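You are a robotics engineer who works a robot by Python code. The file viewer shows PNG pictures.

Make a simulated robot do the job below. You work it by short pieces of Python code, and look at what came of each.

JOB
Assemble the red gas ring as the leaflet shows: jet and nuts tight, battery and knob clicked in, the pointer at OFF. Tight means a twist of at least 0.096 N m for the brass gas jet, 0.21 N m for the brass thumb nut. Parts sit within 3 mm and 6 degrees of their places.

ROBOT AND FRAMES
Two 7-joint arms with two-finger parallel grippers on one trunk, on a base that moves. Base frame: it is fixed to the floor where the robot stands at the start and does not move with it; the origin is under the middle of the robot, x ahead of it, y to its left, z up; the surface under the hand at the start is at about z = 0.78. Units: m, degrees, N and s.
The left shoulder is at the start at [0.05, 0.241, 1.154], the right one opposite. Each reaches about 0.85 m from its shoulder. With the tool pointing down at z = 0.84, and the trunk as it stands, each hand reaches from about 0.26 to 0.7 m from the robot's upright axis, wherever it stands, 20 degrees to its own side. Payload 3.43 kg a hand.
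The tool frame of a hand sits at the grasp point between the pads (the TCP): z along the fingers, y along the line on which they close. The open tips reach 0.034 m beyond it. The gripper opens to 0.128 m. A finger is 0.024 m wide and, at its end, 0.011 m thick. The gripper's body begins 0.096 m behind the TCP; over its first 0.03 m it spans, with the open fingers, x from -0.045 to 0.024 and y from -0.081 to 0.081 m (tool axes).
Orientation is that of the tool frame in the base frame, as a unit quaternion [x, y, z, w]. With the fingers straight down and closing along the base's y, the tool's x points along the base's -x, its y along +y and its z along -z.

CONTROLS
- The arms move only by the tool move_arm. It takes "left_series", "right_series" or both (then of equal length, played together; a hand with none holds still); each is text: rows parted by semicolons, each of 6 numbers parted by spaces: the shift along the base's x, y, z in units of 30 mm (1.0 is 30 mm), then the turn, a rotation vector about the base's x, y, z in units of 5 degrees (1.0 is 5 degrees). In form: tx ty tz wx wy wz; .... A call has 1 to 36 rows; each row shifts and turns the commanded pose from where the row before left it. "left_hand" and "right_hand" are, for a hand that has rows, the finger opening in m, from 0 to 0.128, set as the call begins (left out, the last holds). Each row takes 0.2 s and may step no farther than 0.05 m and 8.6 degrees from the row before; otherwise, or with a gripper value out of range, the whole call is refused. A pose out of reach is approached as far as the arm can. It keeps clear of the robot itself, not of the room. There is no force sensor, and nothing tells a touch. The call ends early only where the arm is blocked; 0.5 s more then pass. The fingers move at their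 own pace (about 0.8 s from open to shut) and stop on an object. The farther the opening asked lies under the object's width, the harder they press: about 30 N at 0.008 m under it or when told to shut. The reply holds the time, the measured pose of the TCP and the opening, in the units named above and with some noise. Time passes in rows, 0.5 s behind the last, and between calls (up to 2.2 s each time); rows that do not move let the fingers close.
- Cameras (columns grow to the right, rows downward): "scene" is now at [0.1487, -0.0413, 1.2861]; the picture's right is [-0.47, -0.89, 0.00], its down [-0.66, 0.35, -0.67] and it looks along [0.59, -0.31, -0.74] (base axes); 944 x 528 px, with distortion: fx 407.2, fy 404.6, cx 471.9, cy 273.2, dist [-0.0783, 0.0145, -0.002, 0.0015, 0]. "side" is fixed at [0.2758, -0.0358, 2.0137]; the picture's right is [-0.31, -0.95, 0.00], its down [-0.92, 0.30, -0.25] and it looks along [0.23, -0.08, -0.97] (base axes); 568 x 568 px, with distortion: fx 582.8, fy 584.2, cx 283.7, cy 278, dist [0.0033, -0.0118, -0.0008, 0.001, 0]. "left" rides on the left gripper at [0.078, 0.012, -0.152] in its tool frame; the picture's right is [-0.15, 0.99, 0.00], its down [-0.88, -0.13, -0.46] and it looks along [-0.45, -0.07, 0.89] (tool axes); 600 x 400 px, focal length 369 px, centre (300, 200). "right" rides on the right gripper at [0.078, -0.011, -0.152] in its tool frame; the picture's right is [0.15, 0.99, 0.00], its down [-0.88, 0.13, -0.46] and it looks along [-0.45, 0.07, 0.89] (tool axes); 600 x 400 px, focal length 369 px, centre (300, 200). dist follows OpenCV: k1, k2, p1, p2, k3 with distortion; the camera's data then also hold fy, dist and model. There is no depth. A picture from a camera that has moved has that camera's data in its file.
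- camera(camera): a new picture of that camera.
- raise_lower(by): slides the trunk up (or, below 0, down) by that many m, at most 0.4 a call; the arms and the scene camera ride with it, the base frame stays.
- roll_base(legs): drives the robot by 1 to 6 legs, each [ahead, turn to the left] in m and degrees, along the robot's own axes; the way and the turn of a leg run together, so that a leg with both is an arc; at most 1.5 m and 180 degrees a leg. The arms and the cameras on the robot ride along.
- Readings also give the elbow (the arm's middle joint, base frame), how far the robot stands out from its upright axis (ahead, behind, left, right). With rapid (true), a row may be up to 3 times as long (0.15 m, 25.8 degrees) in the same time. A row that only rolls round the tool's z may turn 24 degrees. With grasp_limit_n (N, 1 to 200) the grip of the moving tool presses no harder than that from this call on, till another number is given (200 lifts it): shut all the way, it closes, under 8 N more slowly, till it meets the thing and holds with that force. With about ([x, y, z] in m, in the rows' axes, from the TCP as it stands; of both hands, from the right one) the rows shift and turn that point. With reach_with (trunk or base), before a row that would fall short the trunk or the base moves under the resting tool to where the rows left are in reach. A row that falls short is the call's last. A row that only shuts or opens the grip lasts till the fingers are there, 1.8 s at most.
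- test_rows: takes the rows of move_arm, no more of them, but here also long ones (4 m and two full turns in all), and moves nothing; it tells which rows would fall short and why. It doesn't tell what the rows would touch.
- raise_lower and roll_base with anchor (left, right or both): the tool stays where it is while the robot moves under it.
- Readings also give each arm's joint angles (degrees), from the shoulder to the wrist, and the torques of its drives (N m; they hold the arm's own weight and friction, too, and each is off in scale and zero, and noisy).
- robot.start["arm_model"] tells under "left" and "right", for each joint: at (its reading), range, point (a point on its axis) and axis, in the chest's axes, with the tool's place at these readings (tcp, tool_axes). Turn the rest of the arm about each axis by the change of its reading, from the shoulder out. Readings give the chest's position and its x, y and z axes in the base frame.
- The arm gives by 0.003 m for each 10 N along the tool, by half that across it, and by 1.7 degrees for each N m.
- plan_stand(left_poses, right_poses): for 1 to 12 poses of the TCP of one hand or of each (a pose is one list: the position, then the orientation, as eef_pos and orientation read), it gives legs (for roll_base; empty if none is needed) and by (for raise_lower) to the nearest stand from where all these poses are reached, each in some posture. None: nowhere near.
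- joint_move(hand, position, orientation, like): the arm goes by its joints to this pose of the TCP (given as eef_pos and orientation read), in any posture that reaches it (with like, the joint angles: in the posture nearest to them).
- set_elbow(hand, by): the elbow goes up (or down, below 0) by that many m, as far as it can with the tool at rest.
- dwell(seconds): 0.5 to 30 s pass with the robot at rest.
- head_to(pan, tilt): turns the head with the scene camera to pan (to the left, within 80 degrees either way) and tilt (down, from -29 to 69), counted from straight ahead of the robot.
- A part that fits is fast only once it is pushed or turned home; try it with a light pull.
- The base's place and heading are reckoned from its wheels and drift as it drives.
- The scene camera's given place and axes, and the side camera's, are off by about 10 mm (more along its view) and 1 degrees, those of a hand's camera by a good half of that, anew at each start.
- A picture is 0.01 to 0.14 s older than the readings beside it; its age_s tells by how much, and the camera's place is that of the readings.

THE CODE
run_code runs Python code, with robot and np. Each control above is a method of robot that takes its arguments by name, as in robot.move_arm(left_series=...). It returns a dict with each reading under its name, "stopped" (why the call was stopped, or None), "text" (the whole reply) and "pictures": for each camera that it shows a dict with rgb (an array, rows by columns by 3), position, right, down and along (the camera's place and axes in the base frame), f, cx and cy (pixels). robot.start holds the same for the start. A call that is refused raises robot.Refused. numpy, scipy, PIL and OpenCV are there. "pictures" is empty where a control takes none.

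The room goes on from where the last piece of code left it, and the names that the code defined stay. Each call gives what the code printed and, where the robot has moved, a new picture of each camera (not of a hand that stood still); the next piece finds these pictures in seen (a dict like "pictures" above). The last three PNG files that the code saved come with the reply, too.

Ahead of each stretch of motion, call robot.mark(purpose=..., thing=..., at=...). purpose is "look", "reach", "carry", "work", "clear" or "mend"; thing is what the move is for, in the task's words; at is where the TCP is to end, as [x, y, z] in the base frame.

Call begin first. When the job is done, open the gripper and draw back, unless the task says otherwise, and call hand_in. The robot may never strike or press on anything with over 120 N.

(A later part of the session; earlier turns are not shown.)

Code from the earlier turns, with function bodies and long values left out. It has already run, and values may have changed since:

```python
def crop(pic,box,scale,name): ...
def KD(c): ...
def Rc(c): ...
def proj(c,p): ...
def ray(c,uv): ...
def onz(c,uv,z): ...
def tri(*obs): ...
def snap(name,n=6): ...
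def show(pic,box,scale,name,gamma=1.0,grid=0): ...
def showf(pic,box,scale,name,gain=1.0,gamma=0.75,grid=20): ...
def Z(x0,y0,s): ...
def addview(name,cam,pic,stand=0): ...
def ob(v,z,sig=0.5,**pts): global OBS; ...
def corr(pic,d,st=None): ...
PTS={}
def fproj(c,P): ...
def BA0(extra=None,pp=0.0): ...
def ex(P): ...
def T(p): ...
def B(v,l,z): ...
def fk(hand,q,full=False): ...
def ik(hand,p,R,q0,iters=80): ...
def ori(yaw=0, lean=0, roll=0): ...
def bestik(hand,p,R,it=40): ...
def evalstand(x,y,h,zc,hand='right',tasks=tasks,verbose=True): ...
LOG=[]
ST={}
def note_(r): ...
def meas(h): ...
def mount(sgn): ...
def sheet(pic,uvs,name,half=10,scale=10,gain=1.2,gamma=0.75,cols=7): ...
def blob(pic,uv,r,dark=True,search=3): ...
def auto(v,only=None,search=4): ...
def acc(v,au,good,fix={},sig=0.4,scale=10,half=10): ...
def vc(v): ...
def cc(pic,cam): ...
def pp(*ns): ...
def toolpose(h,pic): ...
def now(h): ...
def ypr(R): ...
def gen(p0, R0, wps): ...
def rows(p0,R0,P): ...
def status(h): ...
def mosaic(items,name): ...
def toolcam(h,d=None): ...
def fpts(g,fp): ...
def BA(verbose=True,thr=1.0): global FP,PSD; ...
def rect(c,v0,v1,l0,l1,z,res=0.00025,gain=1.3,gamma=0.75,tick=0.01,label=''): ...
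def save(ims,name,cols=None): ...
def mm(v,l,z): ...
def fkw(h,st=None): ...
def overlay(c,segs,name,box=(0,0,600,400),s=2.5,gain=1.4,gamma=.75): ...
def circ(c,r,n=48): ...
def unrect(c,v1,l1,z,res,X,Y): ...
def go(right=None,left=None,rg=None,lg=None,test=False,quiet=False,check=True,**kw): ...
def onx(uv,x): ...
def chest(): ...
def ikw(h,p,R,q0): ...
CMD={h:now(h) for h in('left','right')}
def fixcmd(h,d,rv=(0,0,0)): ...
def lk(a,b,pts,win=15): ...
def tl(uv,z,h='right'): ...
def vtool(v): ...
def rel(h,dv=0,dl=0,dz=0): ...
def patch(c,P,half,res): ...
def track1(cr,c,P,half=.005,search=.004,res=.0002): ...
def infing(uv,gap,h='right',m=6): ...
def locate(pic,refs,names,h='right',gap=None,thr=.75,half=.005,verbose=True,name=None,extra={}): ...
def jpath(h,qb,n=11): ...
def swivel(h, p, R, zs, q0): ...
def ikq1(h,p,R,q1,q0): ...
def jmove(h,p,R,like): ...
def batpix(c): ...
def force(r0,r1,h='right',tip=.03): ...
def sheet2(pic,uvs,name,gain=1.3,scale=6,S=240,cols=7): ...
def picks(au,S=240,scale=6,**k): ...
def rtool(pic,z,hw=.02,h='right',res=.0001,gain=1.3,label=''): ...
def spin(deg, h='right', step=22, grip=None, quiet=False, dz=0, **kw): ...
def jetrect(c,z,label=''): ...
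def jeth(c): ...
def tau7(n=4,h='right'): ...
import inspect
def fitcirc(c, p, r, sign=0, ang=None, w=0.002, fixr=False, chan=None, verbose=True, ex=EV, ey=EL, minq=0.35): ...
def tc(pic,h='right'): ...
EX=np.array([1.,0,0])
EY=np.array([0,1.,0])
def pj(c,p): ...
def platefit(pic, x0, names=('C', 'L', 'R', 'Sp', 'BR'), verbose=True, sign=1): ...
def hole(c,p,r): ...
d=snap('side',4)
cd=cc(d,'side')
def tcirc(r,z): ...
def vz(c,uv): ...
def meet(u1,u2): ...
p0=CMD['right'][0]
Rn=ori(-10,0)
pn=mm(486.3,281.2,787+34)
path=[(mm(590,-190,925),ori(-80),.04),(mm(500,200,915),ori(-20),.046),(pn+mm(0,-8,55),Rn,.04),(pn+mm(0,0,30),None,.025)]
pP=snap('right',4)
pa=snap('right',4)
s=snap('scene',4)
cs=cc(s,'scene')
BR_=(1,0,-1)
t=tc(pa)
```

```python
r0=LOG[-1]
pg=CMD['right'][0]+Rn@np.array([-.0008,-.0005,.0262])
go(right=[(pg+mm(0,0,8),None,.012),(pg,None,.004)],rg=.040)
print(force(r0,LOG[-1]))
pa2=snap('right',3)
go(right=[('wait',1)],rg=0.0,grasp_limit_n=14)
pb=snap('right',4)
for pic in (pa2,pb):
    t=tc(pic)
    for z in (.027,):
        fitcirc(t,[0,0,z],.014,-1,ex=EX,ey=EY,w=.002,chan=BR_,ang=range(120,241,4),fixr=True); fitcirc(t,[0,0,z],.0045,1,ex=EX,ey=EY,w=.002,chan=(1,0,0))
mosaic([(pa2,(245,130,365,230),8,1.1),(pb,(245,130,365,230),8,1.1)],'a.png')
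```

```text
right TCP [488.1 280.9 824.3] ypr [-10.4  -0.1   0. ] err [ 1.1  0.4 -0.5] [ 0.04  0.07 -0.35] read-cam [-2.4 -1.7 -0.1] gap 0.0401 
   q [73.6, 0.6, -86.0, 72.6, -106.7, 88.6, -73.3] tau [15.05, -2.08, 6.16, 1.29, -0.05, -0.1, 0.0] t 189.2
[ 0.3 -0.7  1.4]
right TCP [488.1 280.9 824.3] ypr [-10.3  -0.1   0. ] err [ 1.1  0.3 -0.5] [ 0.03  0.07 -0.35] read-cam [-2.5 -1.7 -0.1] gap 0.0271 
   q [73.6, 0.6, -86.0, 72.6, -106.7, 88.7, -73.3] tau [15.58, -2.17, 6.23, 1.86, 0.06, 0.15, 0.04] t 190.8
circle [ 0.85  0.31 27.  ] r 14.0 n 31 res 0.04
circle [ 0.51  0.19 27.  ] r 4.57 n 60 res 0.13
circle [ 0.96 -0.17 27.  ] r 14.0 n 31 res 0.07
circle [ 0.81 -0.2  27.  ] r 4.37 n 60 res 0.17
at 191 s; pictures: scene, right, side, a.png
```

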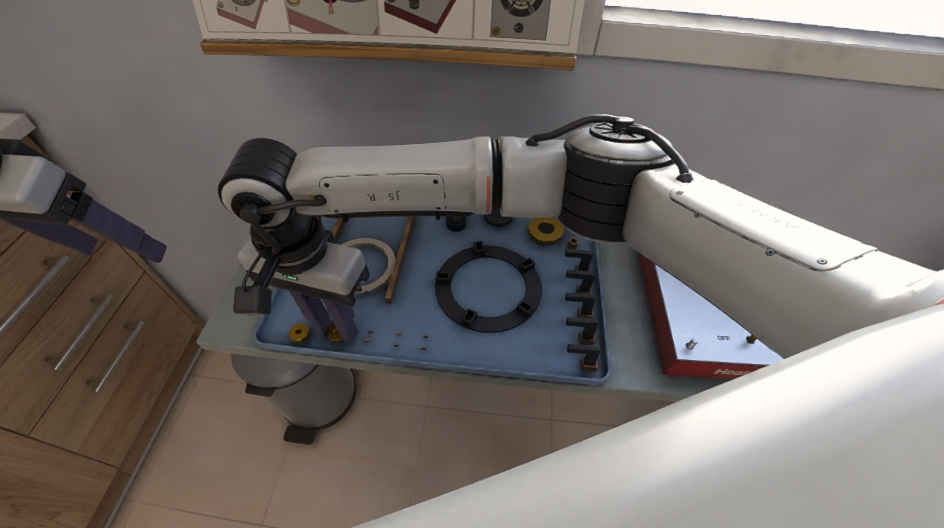

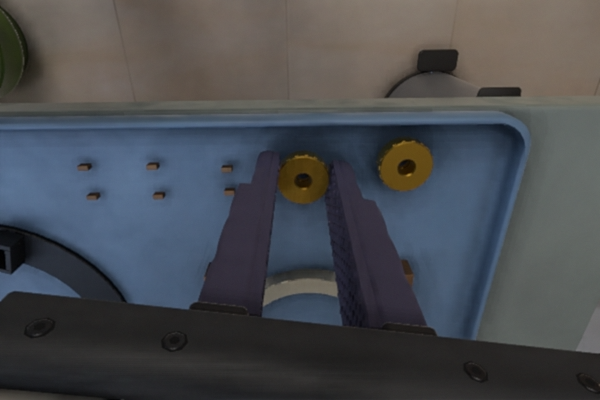

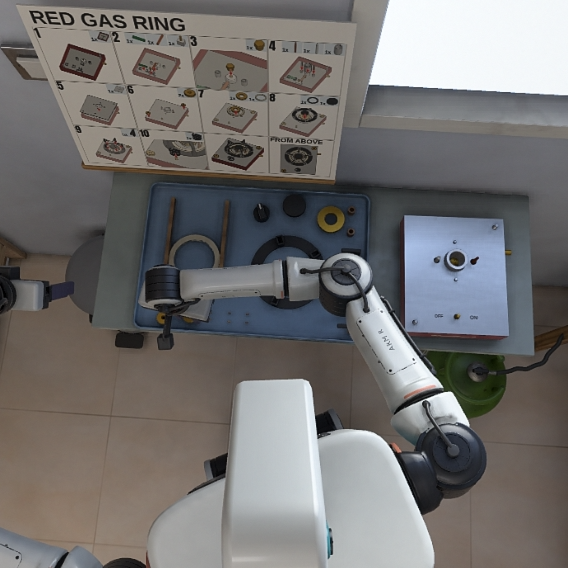

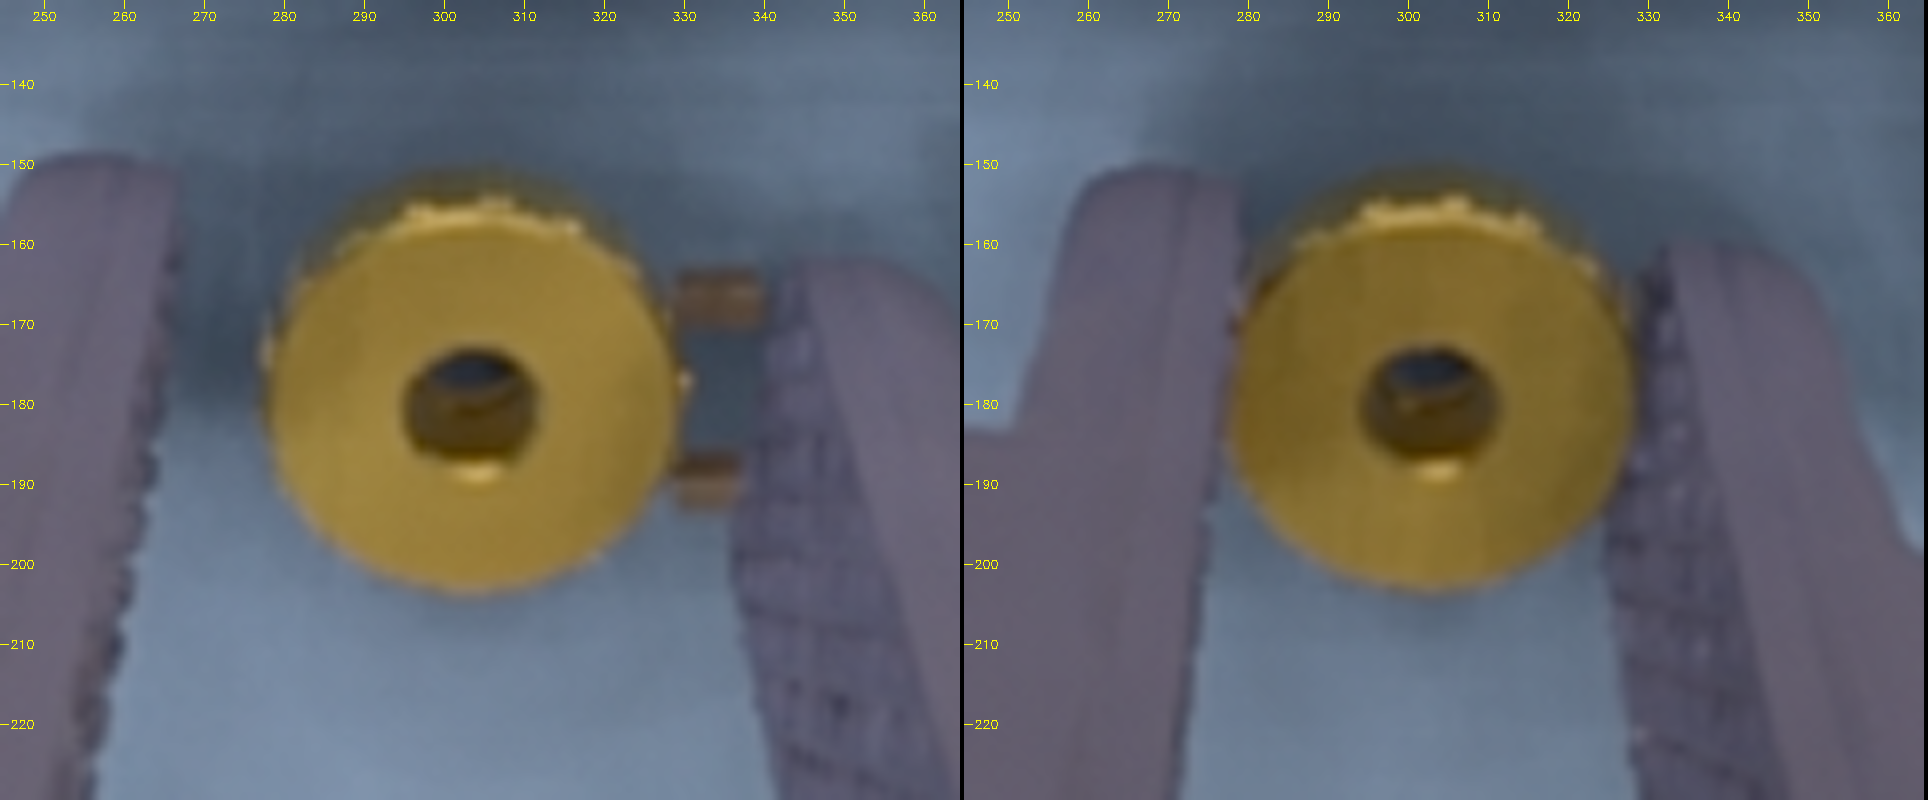

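```python
nb=np.array([.0005,-.0002,.0405])
RF=ori(42,0)
tgt=PTS['postF']+mm(0,0,5)-RF@nb+mm(-.8,-.4,0)
p0=CMD['right'][0]
path=[(p0+mm(0,0,14),None,.014),(p0+mm(2,-35,58),ori(-5),.03),(mm(490,-130,905),ori(38),.046),(tgt+mm(0,8,8),RF,.03),(tgt,None,.012)]
robot.mark(purpose='carry',thing='brass thumb nut',at=(tgt-mm(0,0,10)).tolist())
go(right=path)
pc=snap('right',4)
showf(pc,(0,0,600,400),2.5,'a.png',1.1)
s=snap('scene',4); showf(s,(640,270,780,380),10,'b.png',1.2)
```

```text
right TCP [ 487.4 -184.7  891.5] ypr [41.6  0.  -0.2] err [ 1.2  0.6 -2. ] [-0.1  -0.13 -0.38] read-cam [-2.2 -0.6  1.4] gap 0.0271 
   q [68.5, 97.6, -78.0, 138.9, -95.4, 81.8, -155.0] tau [4.25, 2.64, 5.35, 0.48, -0.07, -0.02, 0.09] t 194.7
at 195 s; pictures: scene, right, side, a.png, b.png
```

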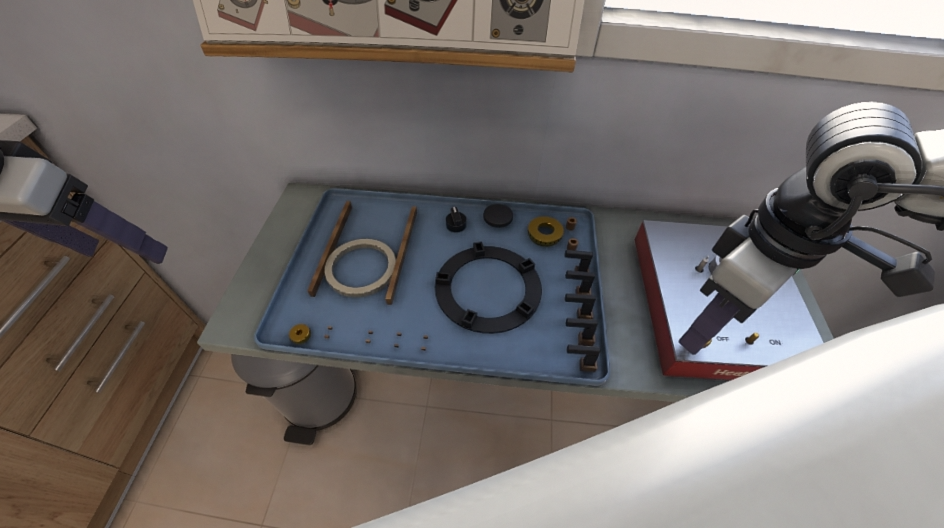

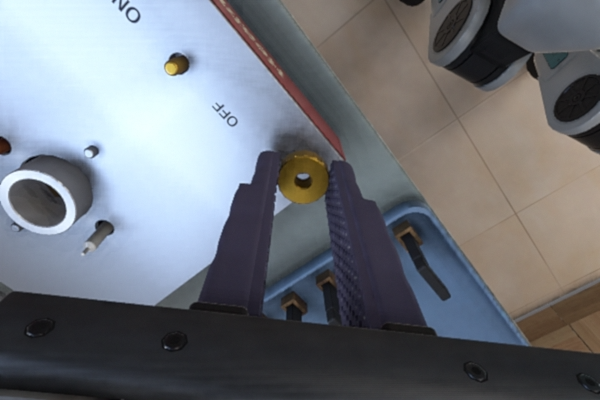

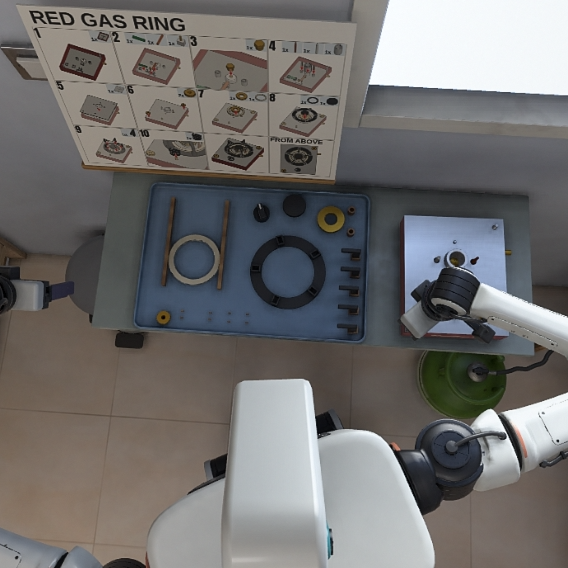

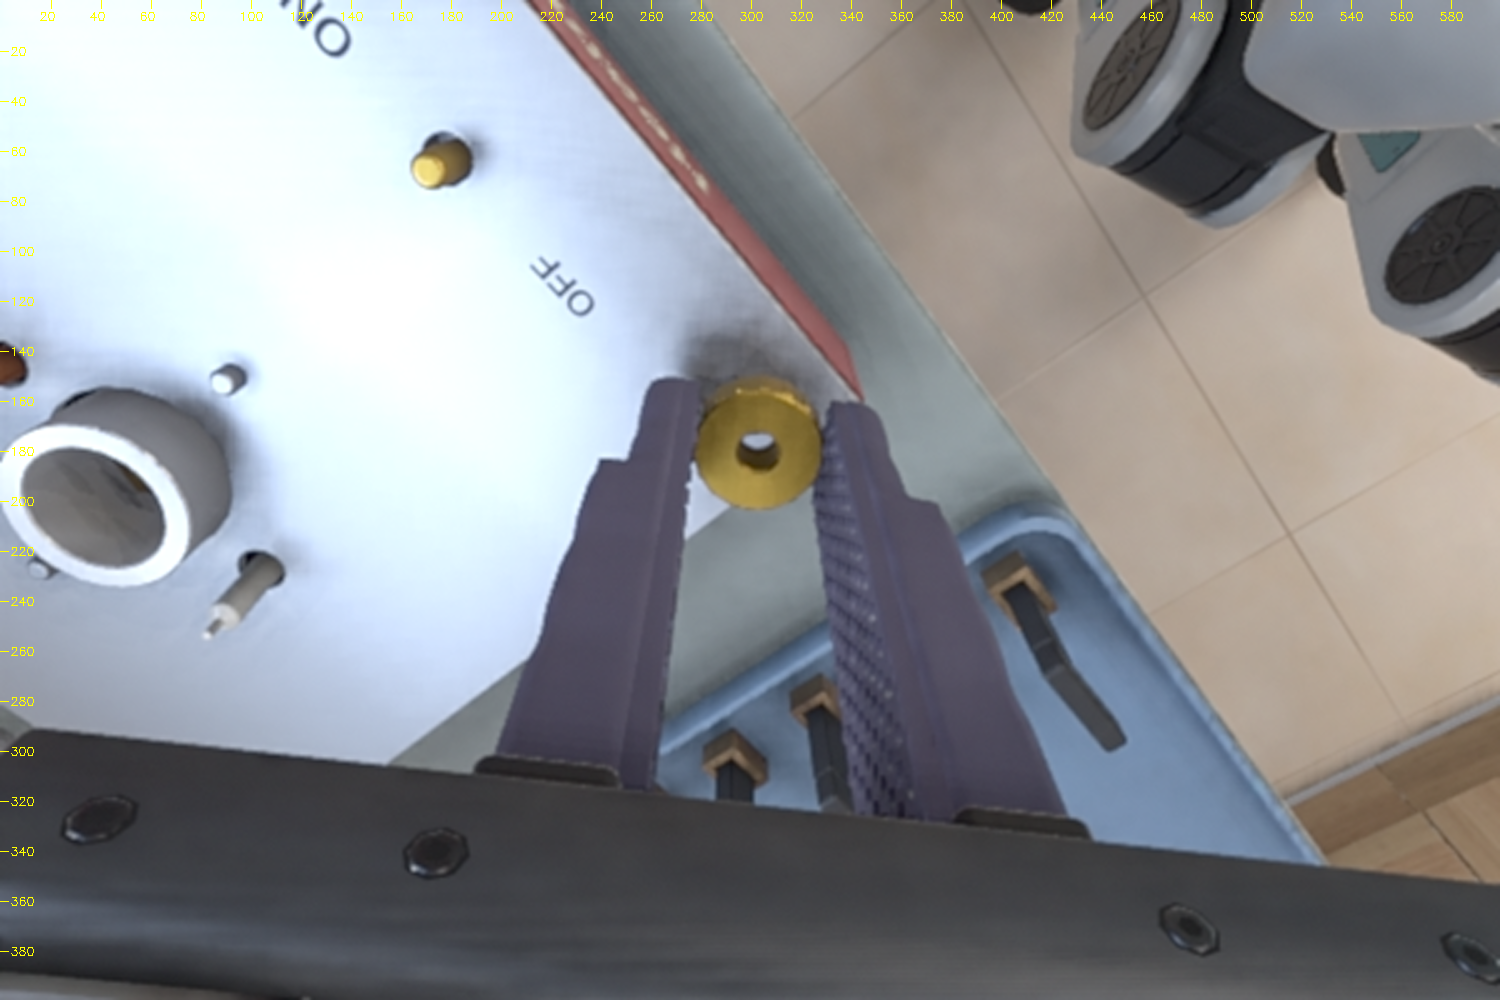

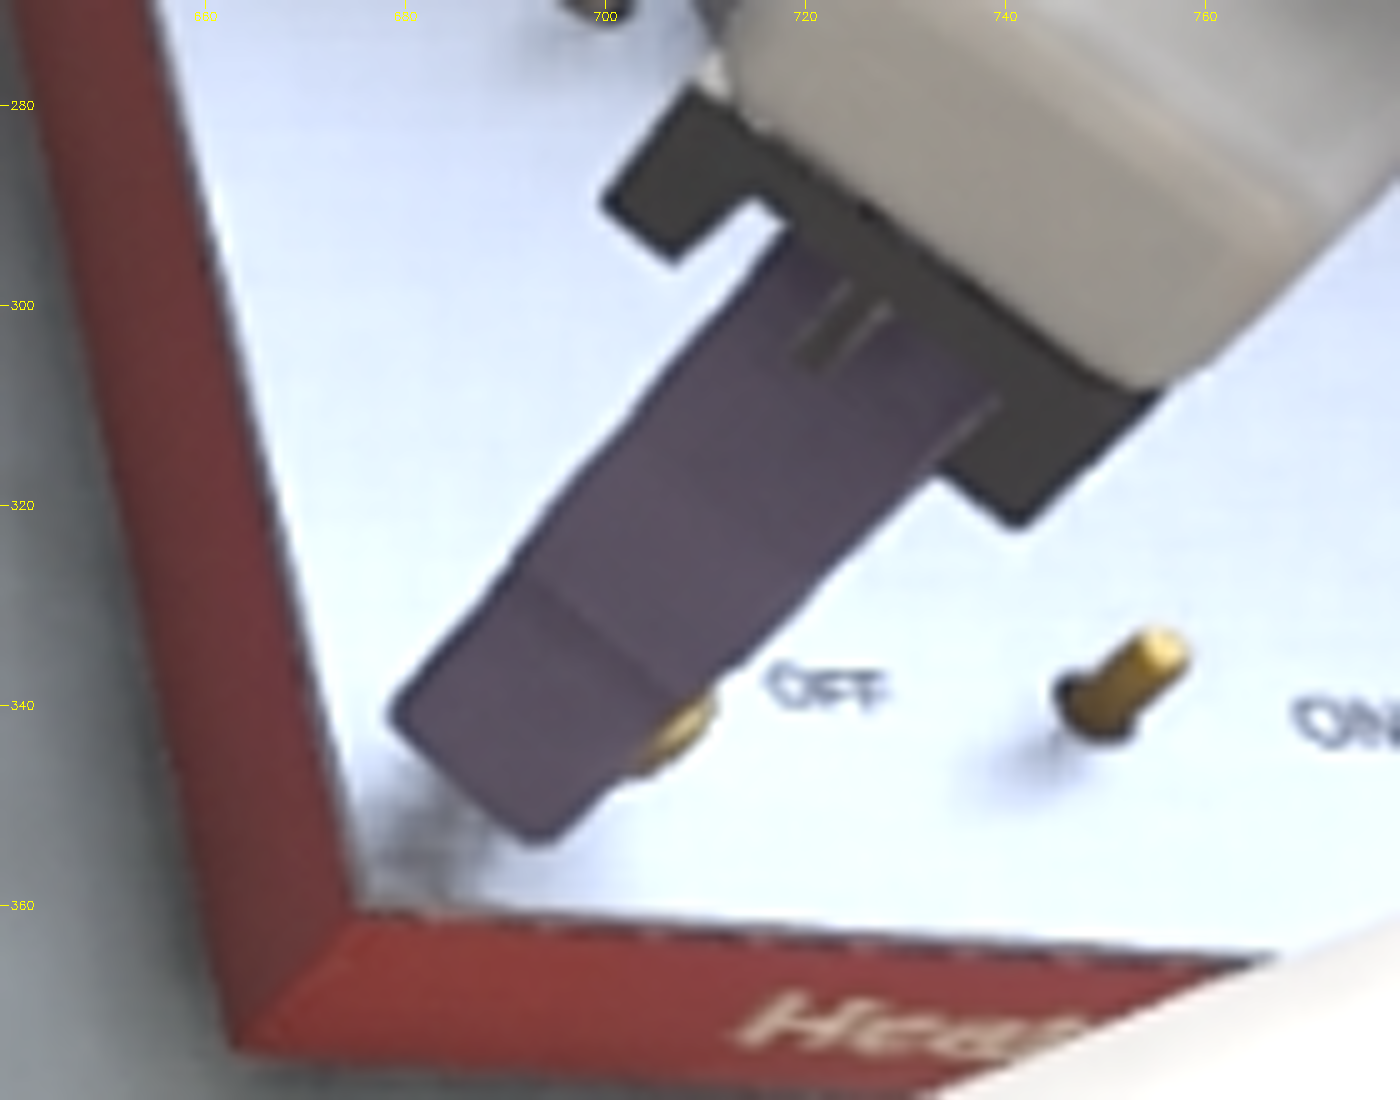

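```python
c=cc(pc,'right')
pt,_=fitcirc(c,PTS['tubeT'],.016,1,w=.003)
ps,_=fitcirc(c,PTS['spin'],.003,0,w=.002,chan=(1,1,0))
mosaic([(pc,(155,45,195,85),12,.9),(pc,(270,135,355,210),10,1.0),(pc,(75,138,105,165),14,.9)],'a.png')
save([rect(c,.455,.525,-.285,-.155,.8315,.0001,gain=.9)],'b.png',1)
t=tc(pc); fitcirc(t,[0,0,.0275],.014,-1,ex=EX,ey=EY,w=.002,chan=BR_,ang=range(120,241,4),fixr=True); fitcirc(t,[0,0,.0275],.0045,1,ex=EX,ey=EY,w=.002,chan=(1,0,-1),ang=range(90,271,6))
fitcirc(t,[0,0,.0405],.0045,-1,ex=EX,ey=EY,w=.002,chan=(0,0,1),ang=range(130,231,6),fixr=True)
```

```text
circle [ 620.99 -269.97  851.  ] r 16.28 n 60 res 0.05
circle [ 502.44 -269.94  850.36] r 3.51 n 60 res 0.28
circle [ 0.8  -0.01 27.5 ] r 14.0 n 31 res 0.1
circle [ 0.73  0.03 27.5 ] r 4.65 n 31 res 0.16
circle [ 0.15  0.09 40.5 ] r 4.5 n 17 res 0.04
at 195 s; pictures: a.png, b.png
```

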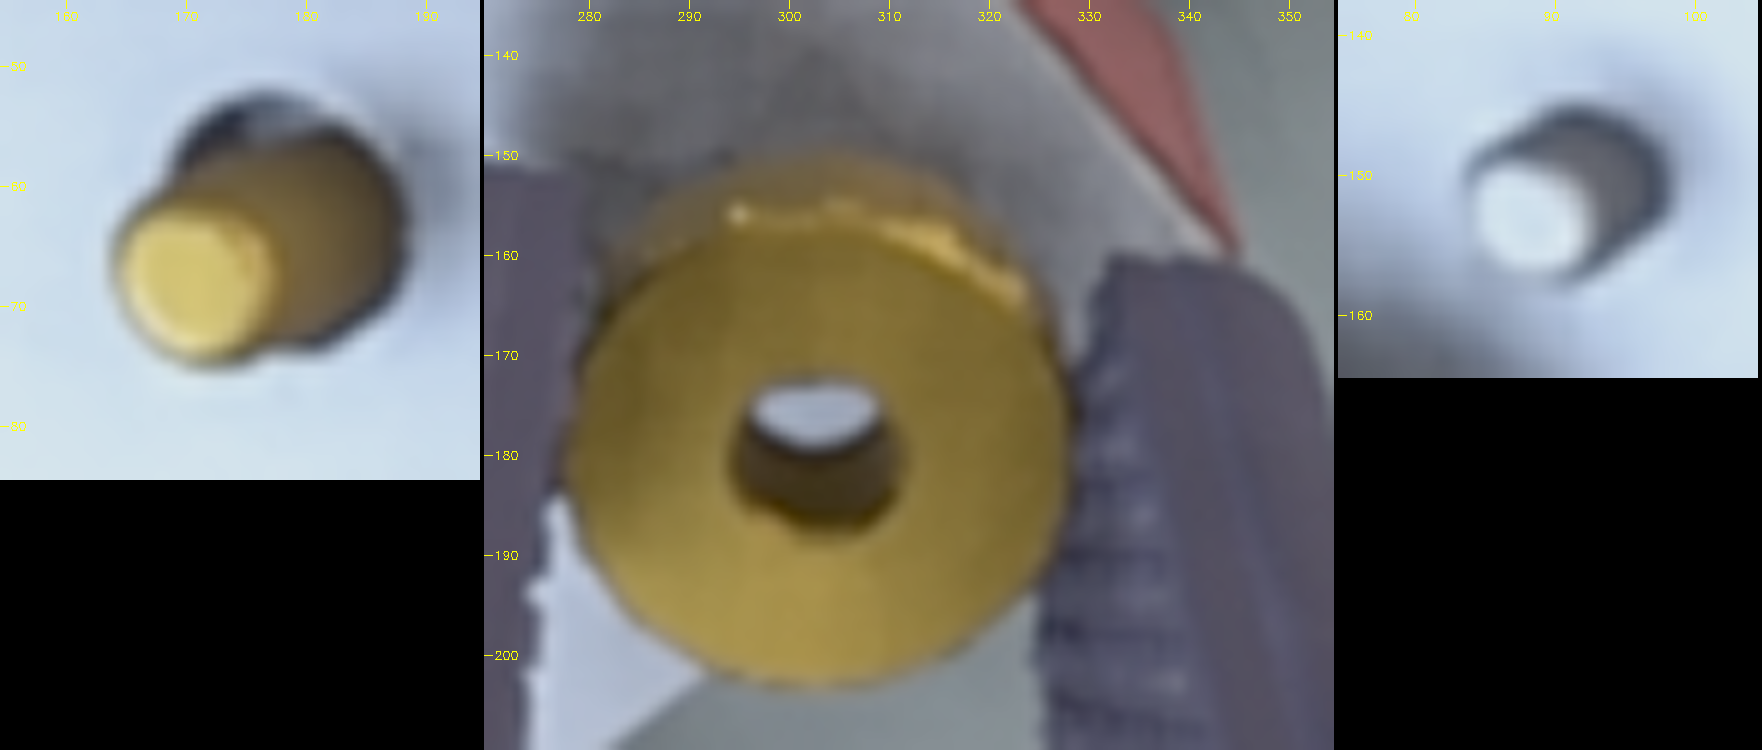

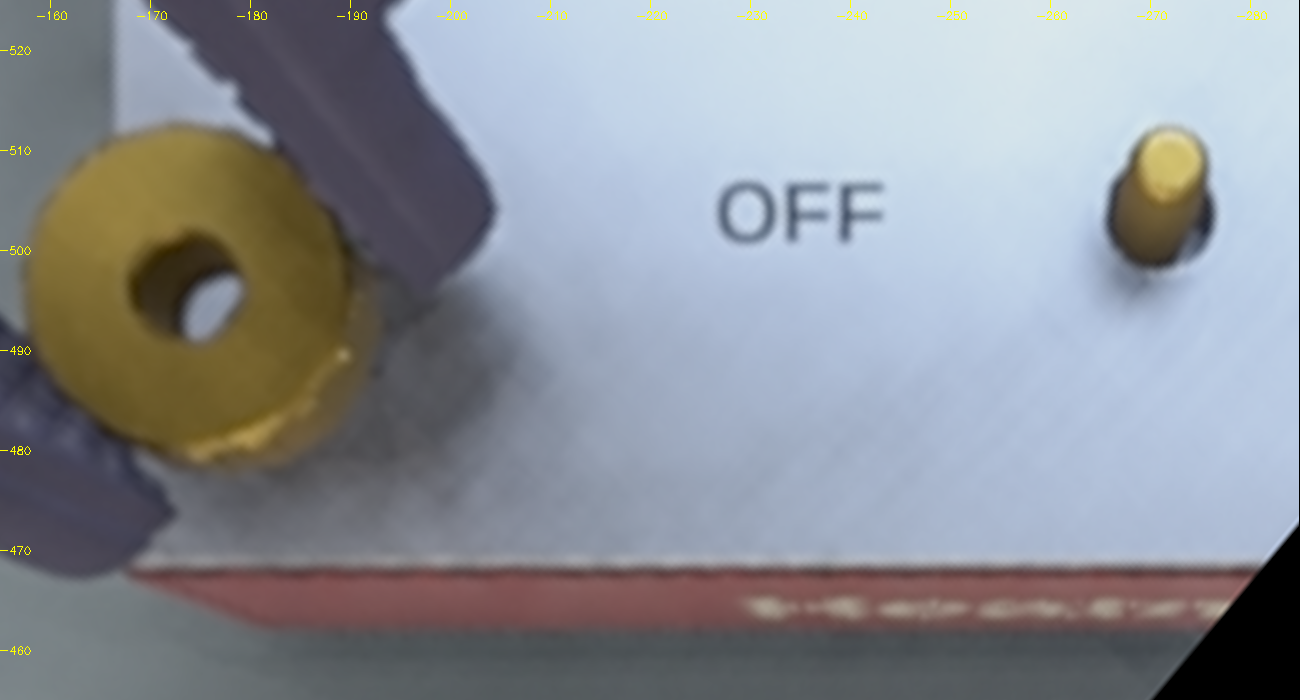

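```python
c=locate(pc,[],[],extra=dict(spin=pj(c,ps),tubeT=pj(c,pt)),name='right51')
print(T(c['tp']+c['tR']@[.0005,0,.0395])*1000)
r0=LOG[-1]
go(right=[(rel('right',.4,-.6,-3),None,.003),(rel('right',.4,-.6,-9),None,.002)])
print(force(r0,LOG[-1]))
pd=snap('right',4)
def locF(pic,verbose=True):
    c=cc(pic,'right'); ex={}
    for n,r,sg,ch in (('tubeT',.016,1,None),('spin',.0035,0,(1,1,0))):
        u=pj(c,PTS[n])
        if 25<u[0]<575 and 20<u[1]<270 and not infing(u,ST['right_finger_gap'],'right'):
            p,_=fitcirc(c,PTS[n],r,sg,w=.003 if r>.01 else .002,chan=ch,verbose=False); ex[n]=pj(c,p)
    return locate(pic,[],[],extra=ex,verbose=verbose)
c=locF(pd)
mosaic([(pc,(265,135,345,210),10,1.0),(pd,(265,135,345,210),10,1.0)],'a.png')
```

```text
located [ 486.9 -184.8  891.1] [41.61  0.02 -0.15] vs cmd [ 0.8  0.5 -2.5] {'spin': [0.0, 0.0], 'tubeT': [0.0, -0.1]}
[ 486.6171 -185.2442  851.5703]
right TCP [ 488.2 -185.4  883.7] ypr [41.6  0.1 -0.2] err [ 1.7  0.5 -0.8] [-0.06 -0.21 -0.39] read-cam [-3.1  0.5  0.5] gap 0.0271 
   q [67.4, 97.3, -78.9, 138.4, -96.9, 80.4, -155.0] tau [4.29, 3.05, 5.4, 0.45, -0.01, 0.0, 0.02] t 196.2
[ 0.2  0.3 -0.8]
located [ 488.8 -185.1  881.9] [41.57  0.1  -0.16] vs cmd [ 2.2  0.8 -2.6] {'tubeT': [-0.1, -0.5], 'spin': [0.0, 0.3]}
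at 196 s; pictures: scene, right, side, a.png
```

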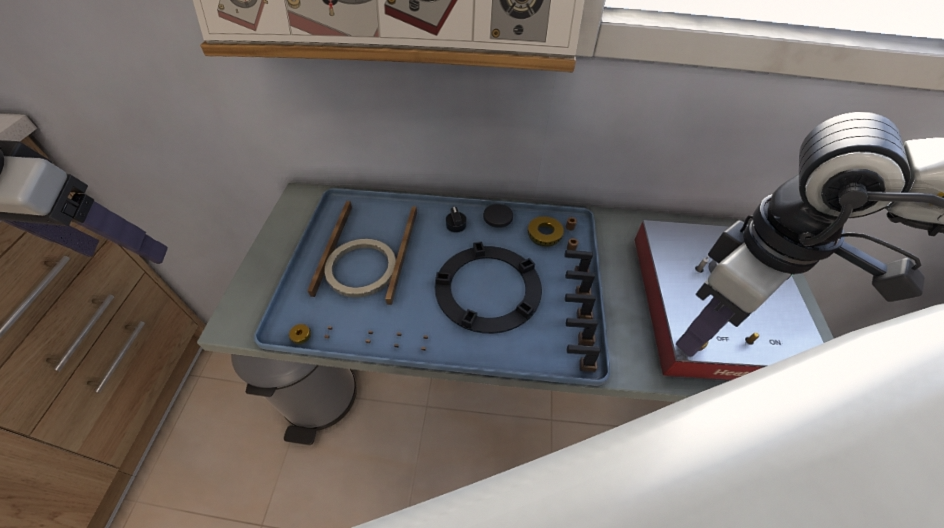

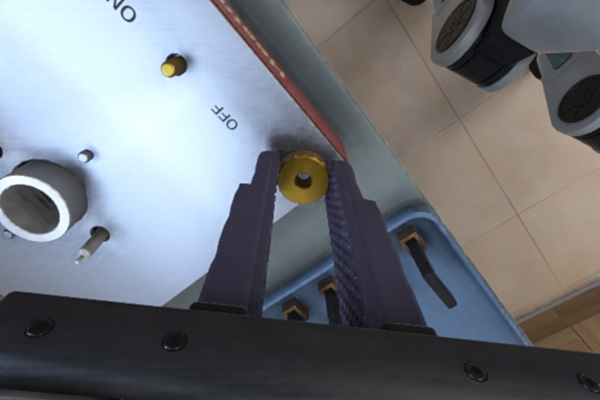

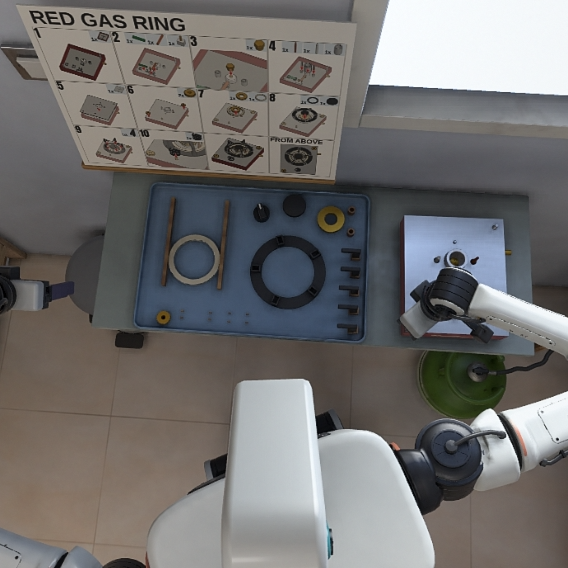

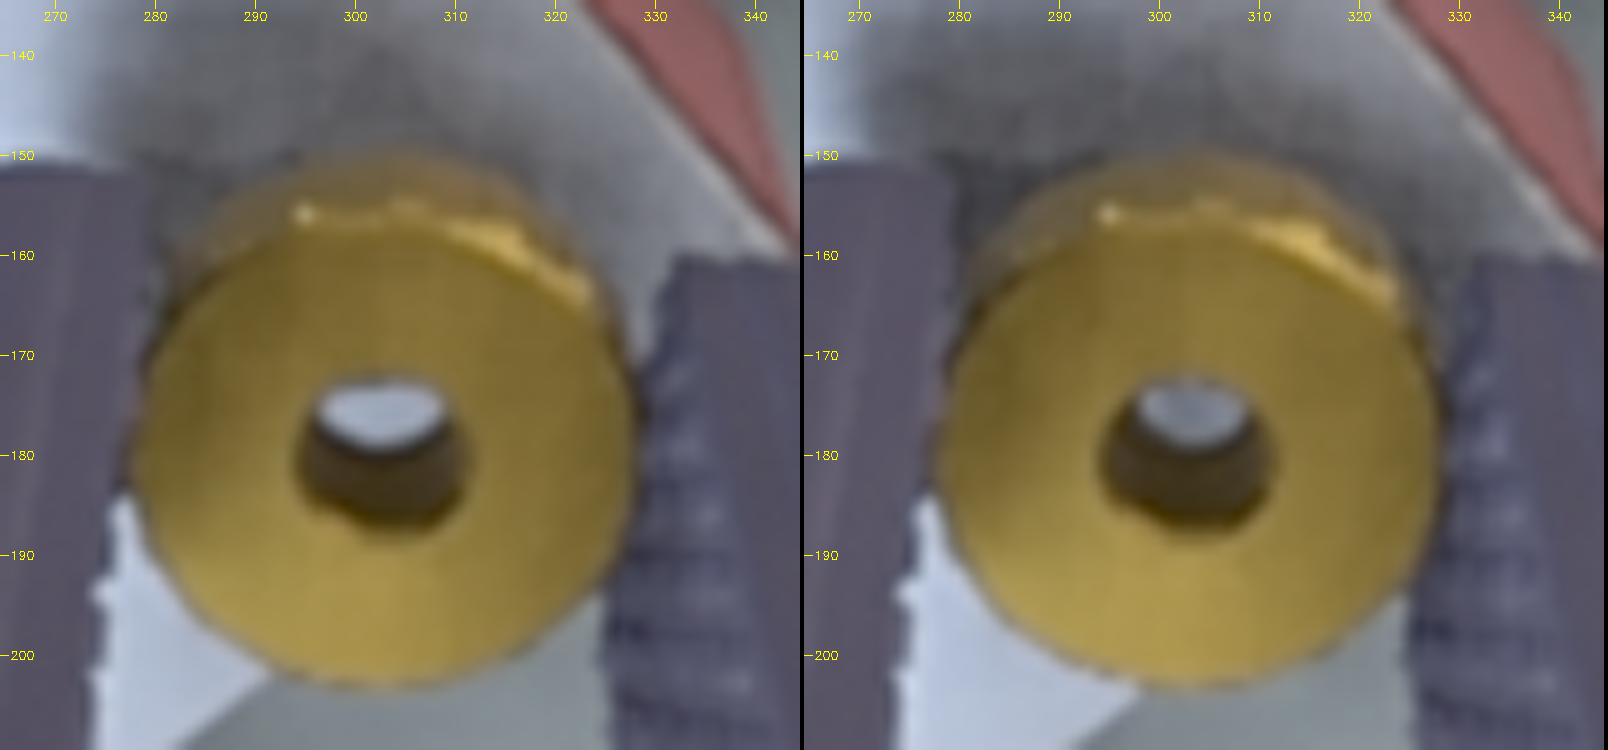

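```python
rF=LOG[-1]
go(right=[(rel('right',0,0,-7),None,.002)])
print(force(rF,LOG[-1]))
pe=snap('right',4)
def locF(pic,verbose=True):
    c=cc(pic,'right'); ex={}
    for n,r,sg,ch in (('tubeT',.016,1,None),('spin',.004,1,(-1,0,1))):
        u=pj(c,PTS[n])
        if 25<u[0]<575 and 20<u[1]<270 and not infing(u,ST['right_finger_gap'],'right'):
            ang=None
            if n=='spin':
                dd=T(PTS[n]-c['position']); a0=np.degrees(np.arctan2(dd[1],dd[0])); ang=np.arange(a0-75,a0+76,6)
            p,_=fitcirc(c,PTS[n]-(mm(0,0,.7) if n=='spin' else 0),r,sg,w=.003,chan=ch,verbose=False,ang=ang,fixr=(n=='spin')); ex[n]=pj(c,p+(mm(0,0,.7) if n=='spin' else 0))
    return locate(pic,[],[],extra=ex,verbose=verbose)
for p_ in (pc,pd,pe): locF(p_)
mosaic([(pd,(265,135,345,210),10,1.0),(pe,(265,135,345,210),10,1.0)],'a.png')
```

```text
right TCP [ 486.8 -184.5  877.4] ypr [41.7  0.  -0.1] err [ 0.2  1.4 -0.1] [-0.08 -0.12 -0.31] read-cam [-1.9  0.2 -0.7] gap 0.0273 
   q [66.5, 97.0, -79.7, 138.2, -98.1, 79.2, -154.7] tau [3.9, 3.06, 5.33, 0.29, -0.32, -0.09, 0.05] t 197.2
[-1.   0.1  2.1]
located [ 487.9 -185.2  890.2] [41.66  0.   -0.15] vs cmd [ 1.3  0.7 12.6] {'tubeT': [0.4, -0.0], 'spin': [-0.5, -0.0]}
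located [ 489.5 -185.6  881.1] [41.64  0.09 -0.17] vs cmd [2.9 0.3 3.6] {'tubeT': [0.4, -0.1], 'spin': [-0.4, 0.0]}
located [ 487.7 -185.3  877.7] [41.69  0.03 -0.16] vs cmd [1.1 0.6 0.2] {'spin': [-0.1, 0.0]}
at 197 s; pictures: scene, right, side, a.png
```

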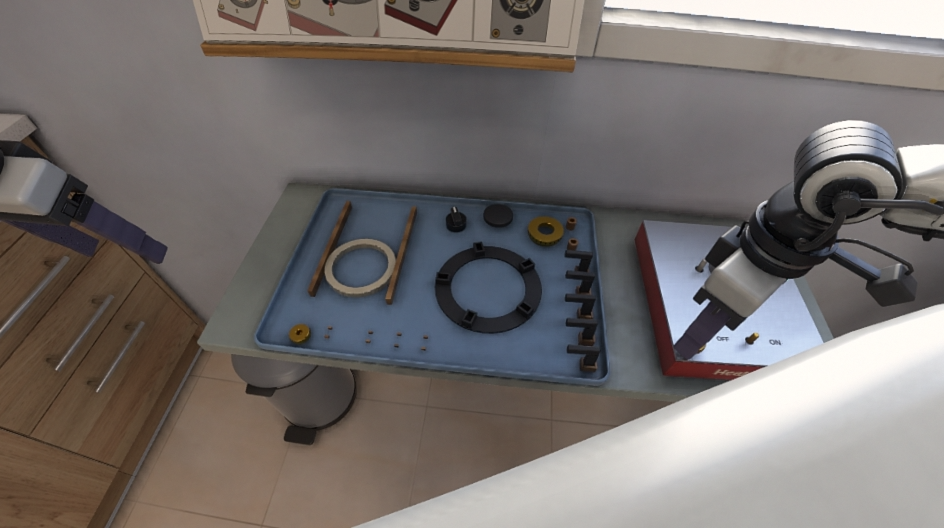

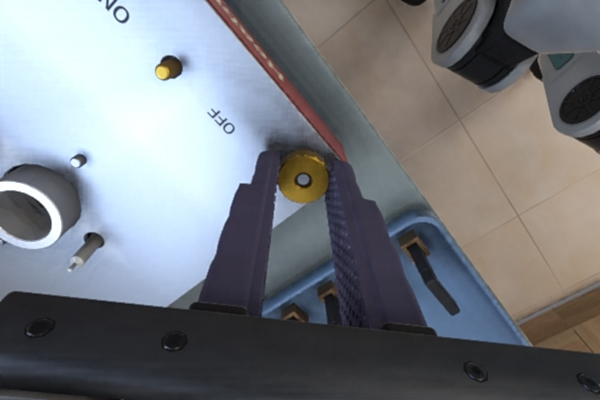

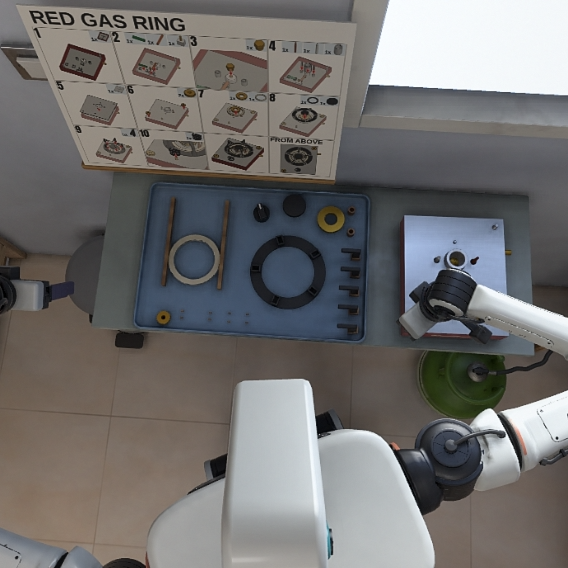

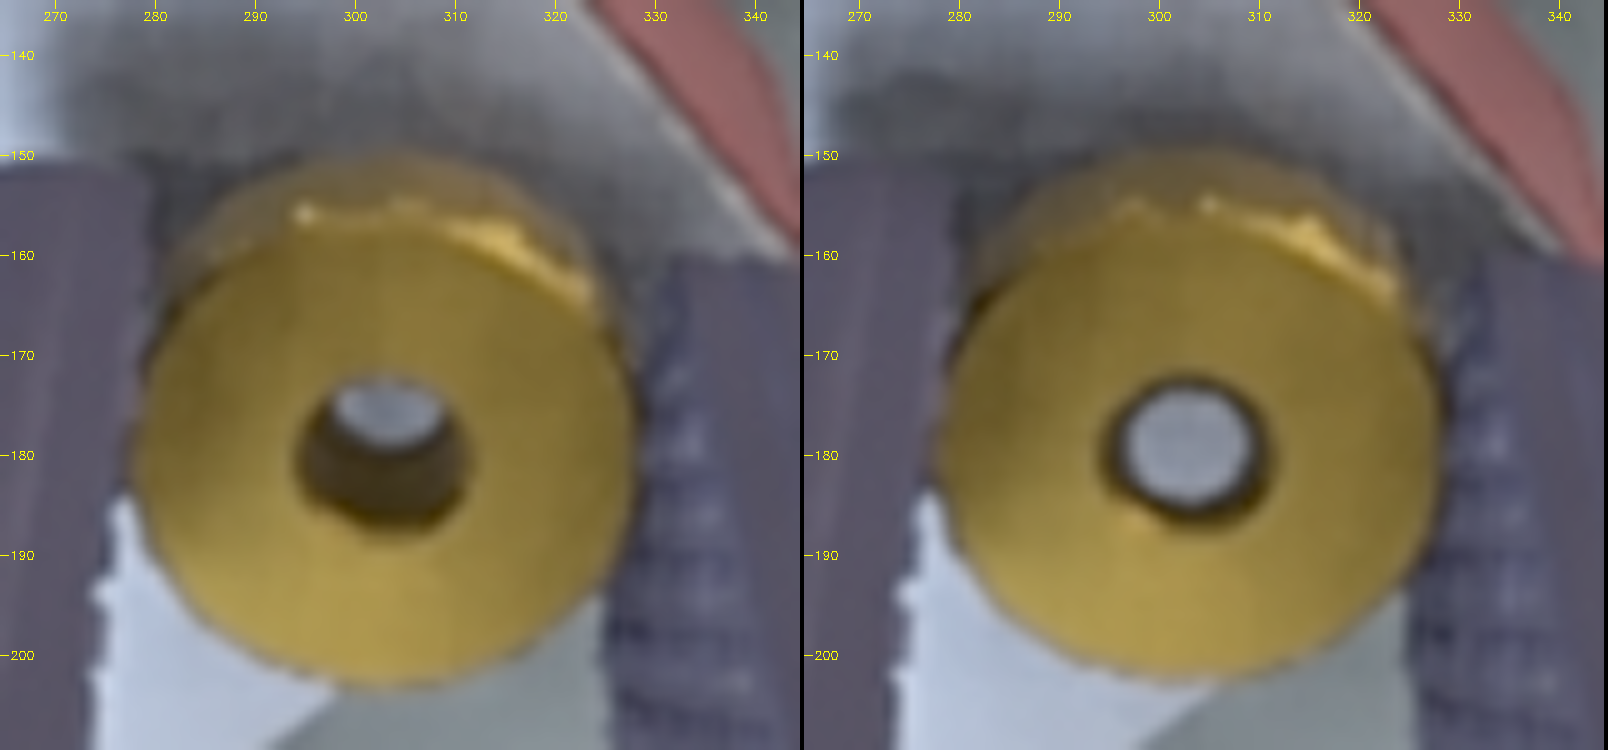

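```python
robot.mark(purpose='work',thing='brass thumb nut',at=rel('right',0,0,-5).tolist())
go(right=[(rel('right',0,0,-2.5),None,.0015)])
print(force(rF,LOG[-1]))
pf=snap('right',4)
def nutinfo(pic,zp=None):
    t=tc(pic)
    p,_=fitcirc(t,[0,0,.0275],.014,-1,ex=EX,ey=EY,w=.003,chan=BR_,ang=range(120,241,4),fixr=True,verbose=False)
    q,r=fitcirc(t,p+([0,0,0] if zp is None else [-.00044*zp,0,0]),.0037,-1,ex=EX,ey=EY,w=.0018,chan=(0,0,1),verbose=False)
    print('nut',np.round(p*1000,2),'post',np.round(q*1000,2),round(r*1000,2),'post above nut ~',round(-(q[0]-p[0])*1000/.435,1))
    return p,q
nutinfo(pe);nutinfo(pf)
mosaic([(pe,(265,135,345,210),10,1.0),(pf,(265,135,345,210),10,1.0)],'a.png')
```

```text
right TCP [ 486.8 -184.5  877.4] ypr [41.7 -0.  -0.2] err [0.2 1.4 2.4] [-0.13 -0.09 -0.29] read-cam [-1.9  0.2 -0.7] gap 0.0273 
   q [66.4, 96.8, -79.7, 138.0, -98.1, 79.3, -154.8] tau [2.92, 2.13, 4.57, -0.47, -0.61, -0.52, 0.06] t 197.8
[-2.8 -1.1  9.3]
nut [ 1.17 -0.01 27.5 ] post [ 1.21 -0.13 27.5 ] 3.16 post above nut ~ -0.1
nut [ 1.16  0.01 27.5 ] post [ 1.22 -0.13 27.5 ] 3.16 post above nut ~ -0.1
at 198 s; pictures: scene, side, a.png
```

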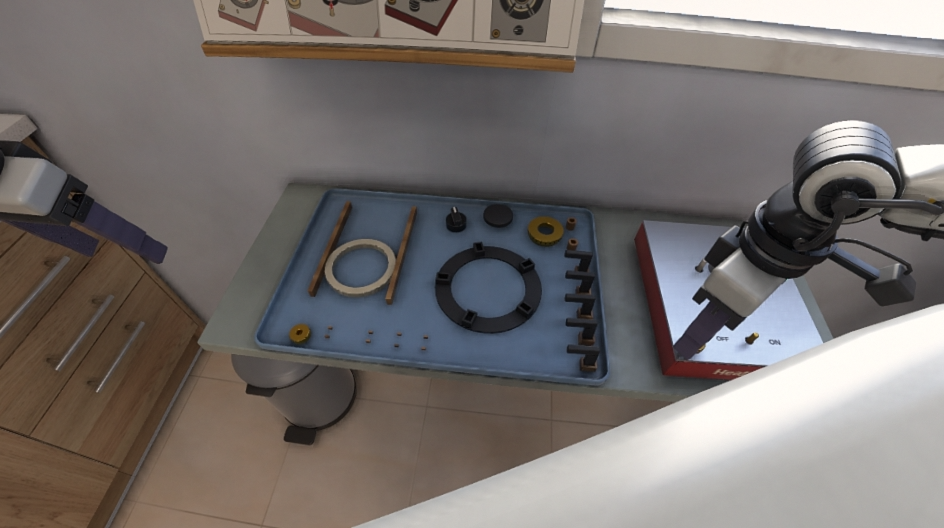

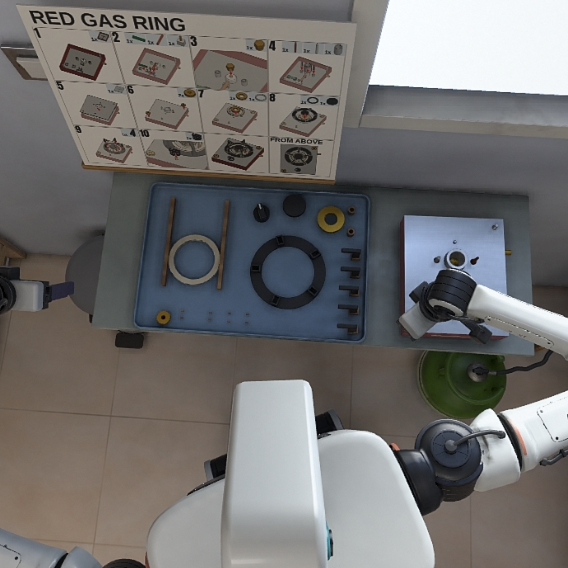

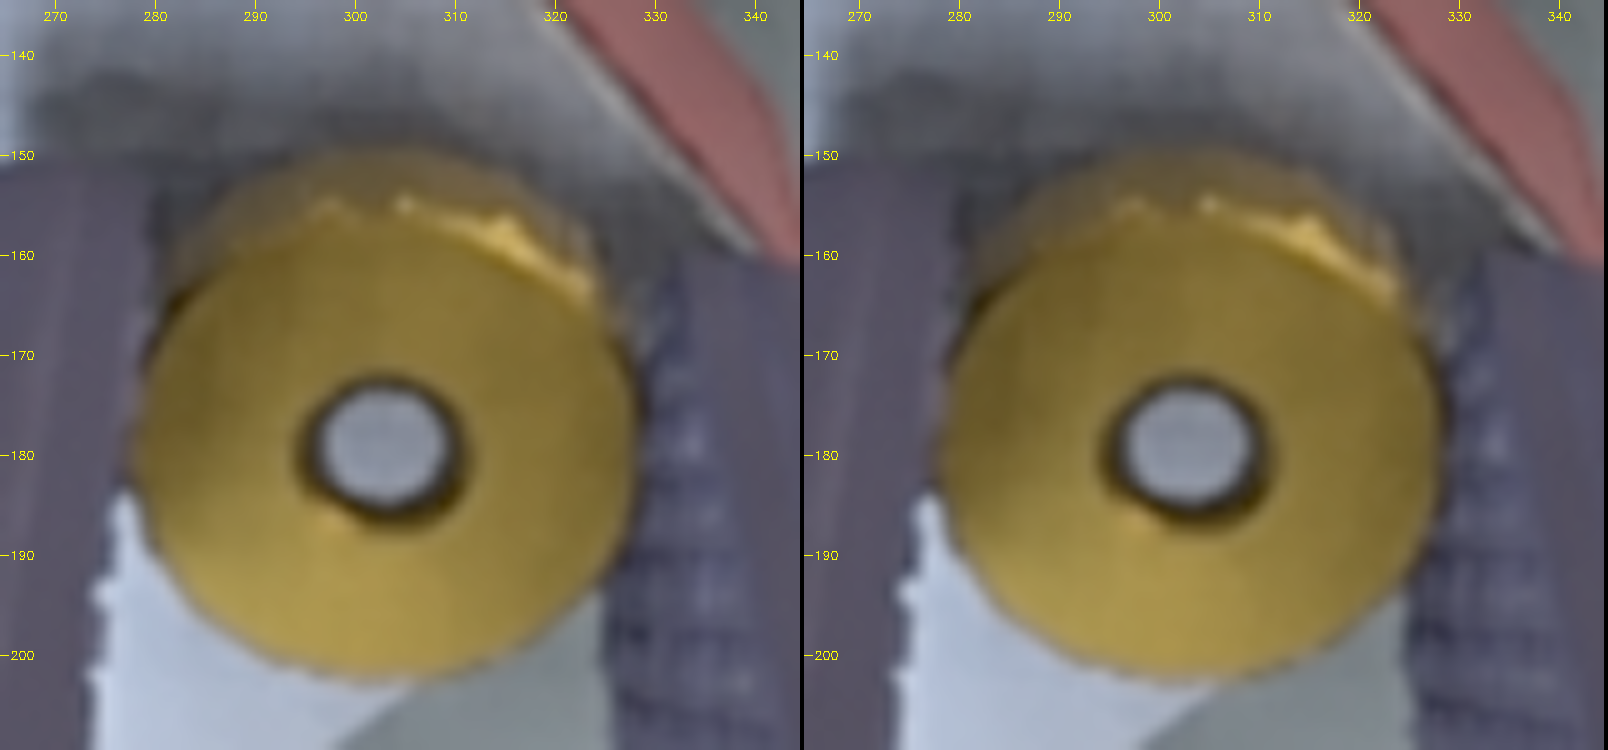

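```python
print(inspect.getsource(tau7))
spin(316)
pg1=snap('right',4); nutinfo(pg1,1)
print(tau7(6))
mosaic([(pf,(265,135,345,210),10,1.0),(pg1,(265,135,345,210),10,1.0)],'a.png')
```

```text
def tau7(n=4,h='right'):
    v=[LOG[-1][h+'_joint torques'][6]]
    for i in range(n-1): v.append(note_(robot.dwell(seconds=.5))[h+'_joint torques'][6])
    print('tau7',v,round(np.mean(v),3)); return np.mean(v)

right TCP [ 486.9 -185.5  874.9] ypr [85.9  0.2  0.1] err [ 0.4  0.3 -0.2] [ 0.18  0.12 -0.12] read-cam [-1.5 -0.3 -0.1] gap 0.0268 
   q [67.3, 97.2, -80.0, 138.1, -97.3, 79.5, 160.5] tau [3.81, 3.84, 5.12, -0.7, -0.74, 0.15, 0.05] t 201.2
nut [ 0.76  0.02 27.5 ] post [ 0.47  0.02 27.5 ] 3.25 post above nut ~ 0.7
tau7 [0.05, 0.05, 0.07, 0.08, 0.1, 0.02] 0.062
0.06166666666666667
at 204 s; pictures: scene, right, side, a.png
```

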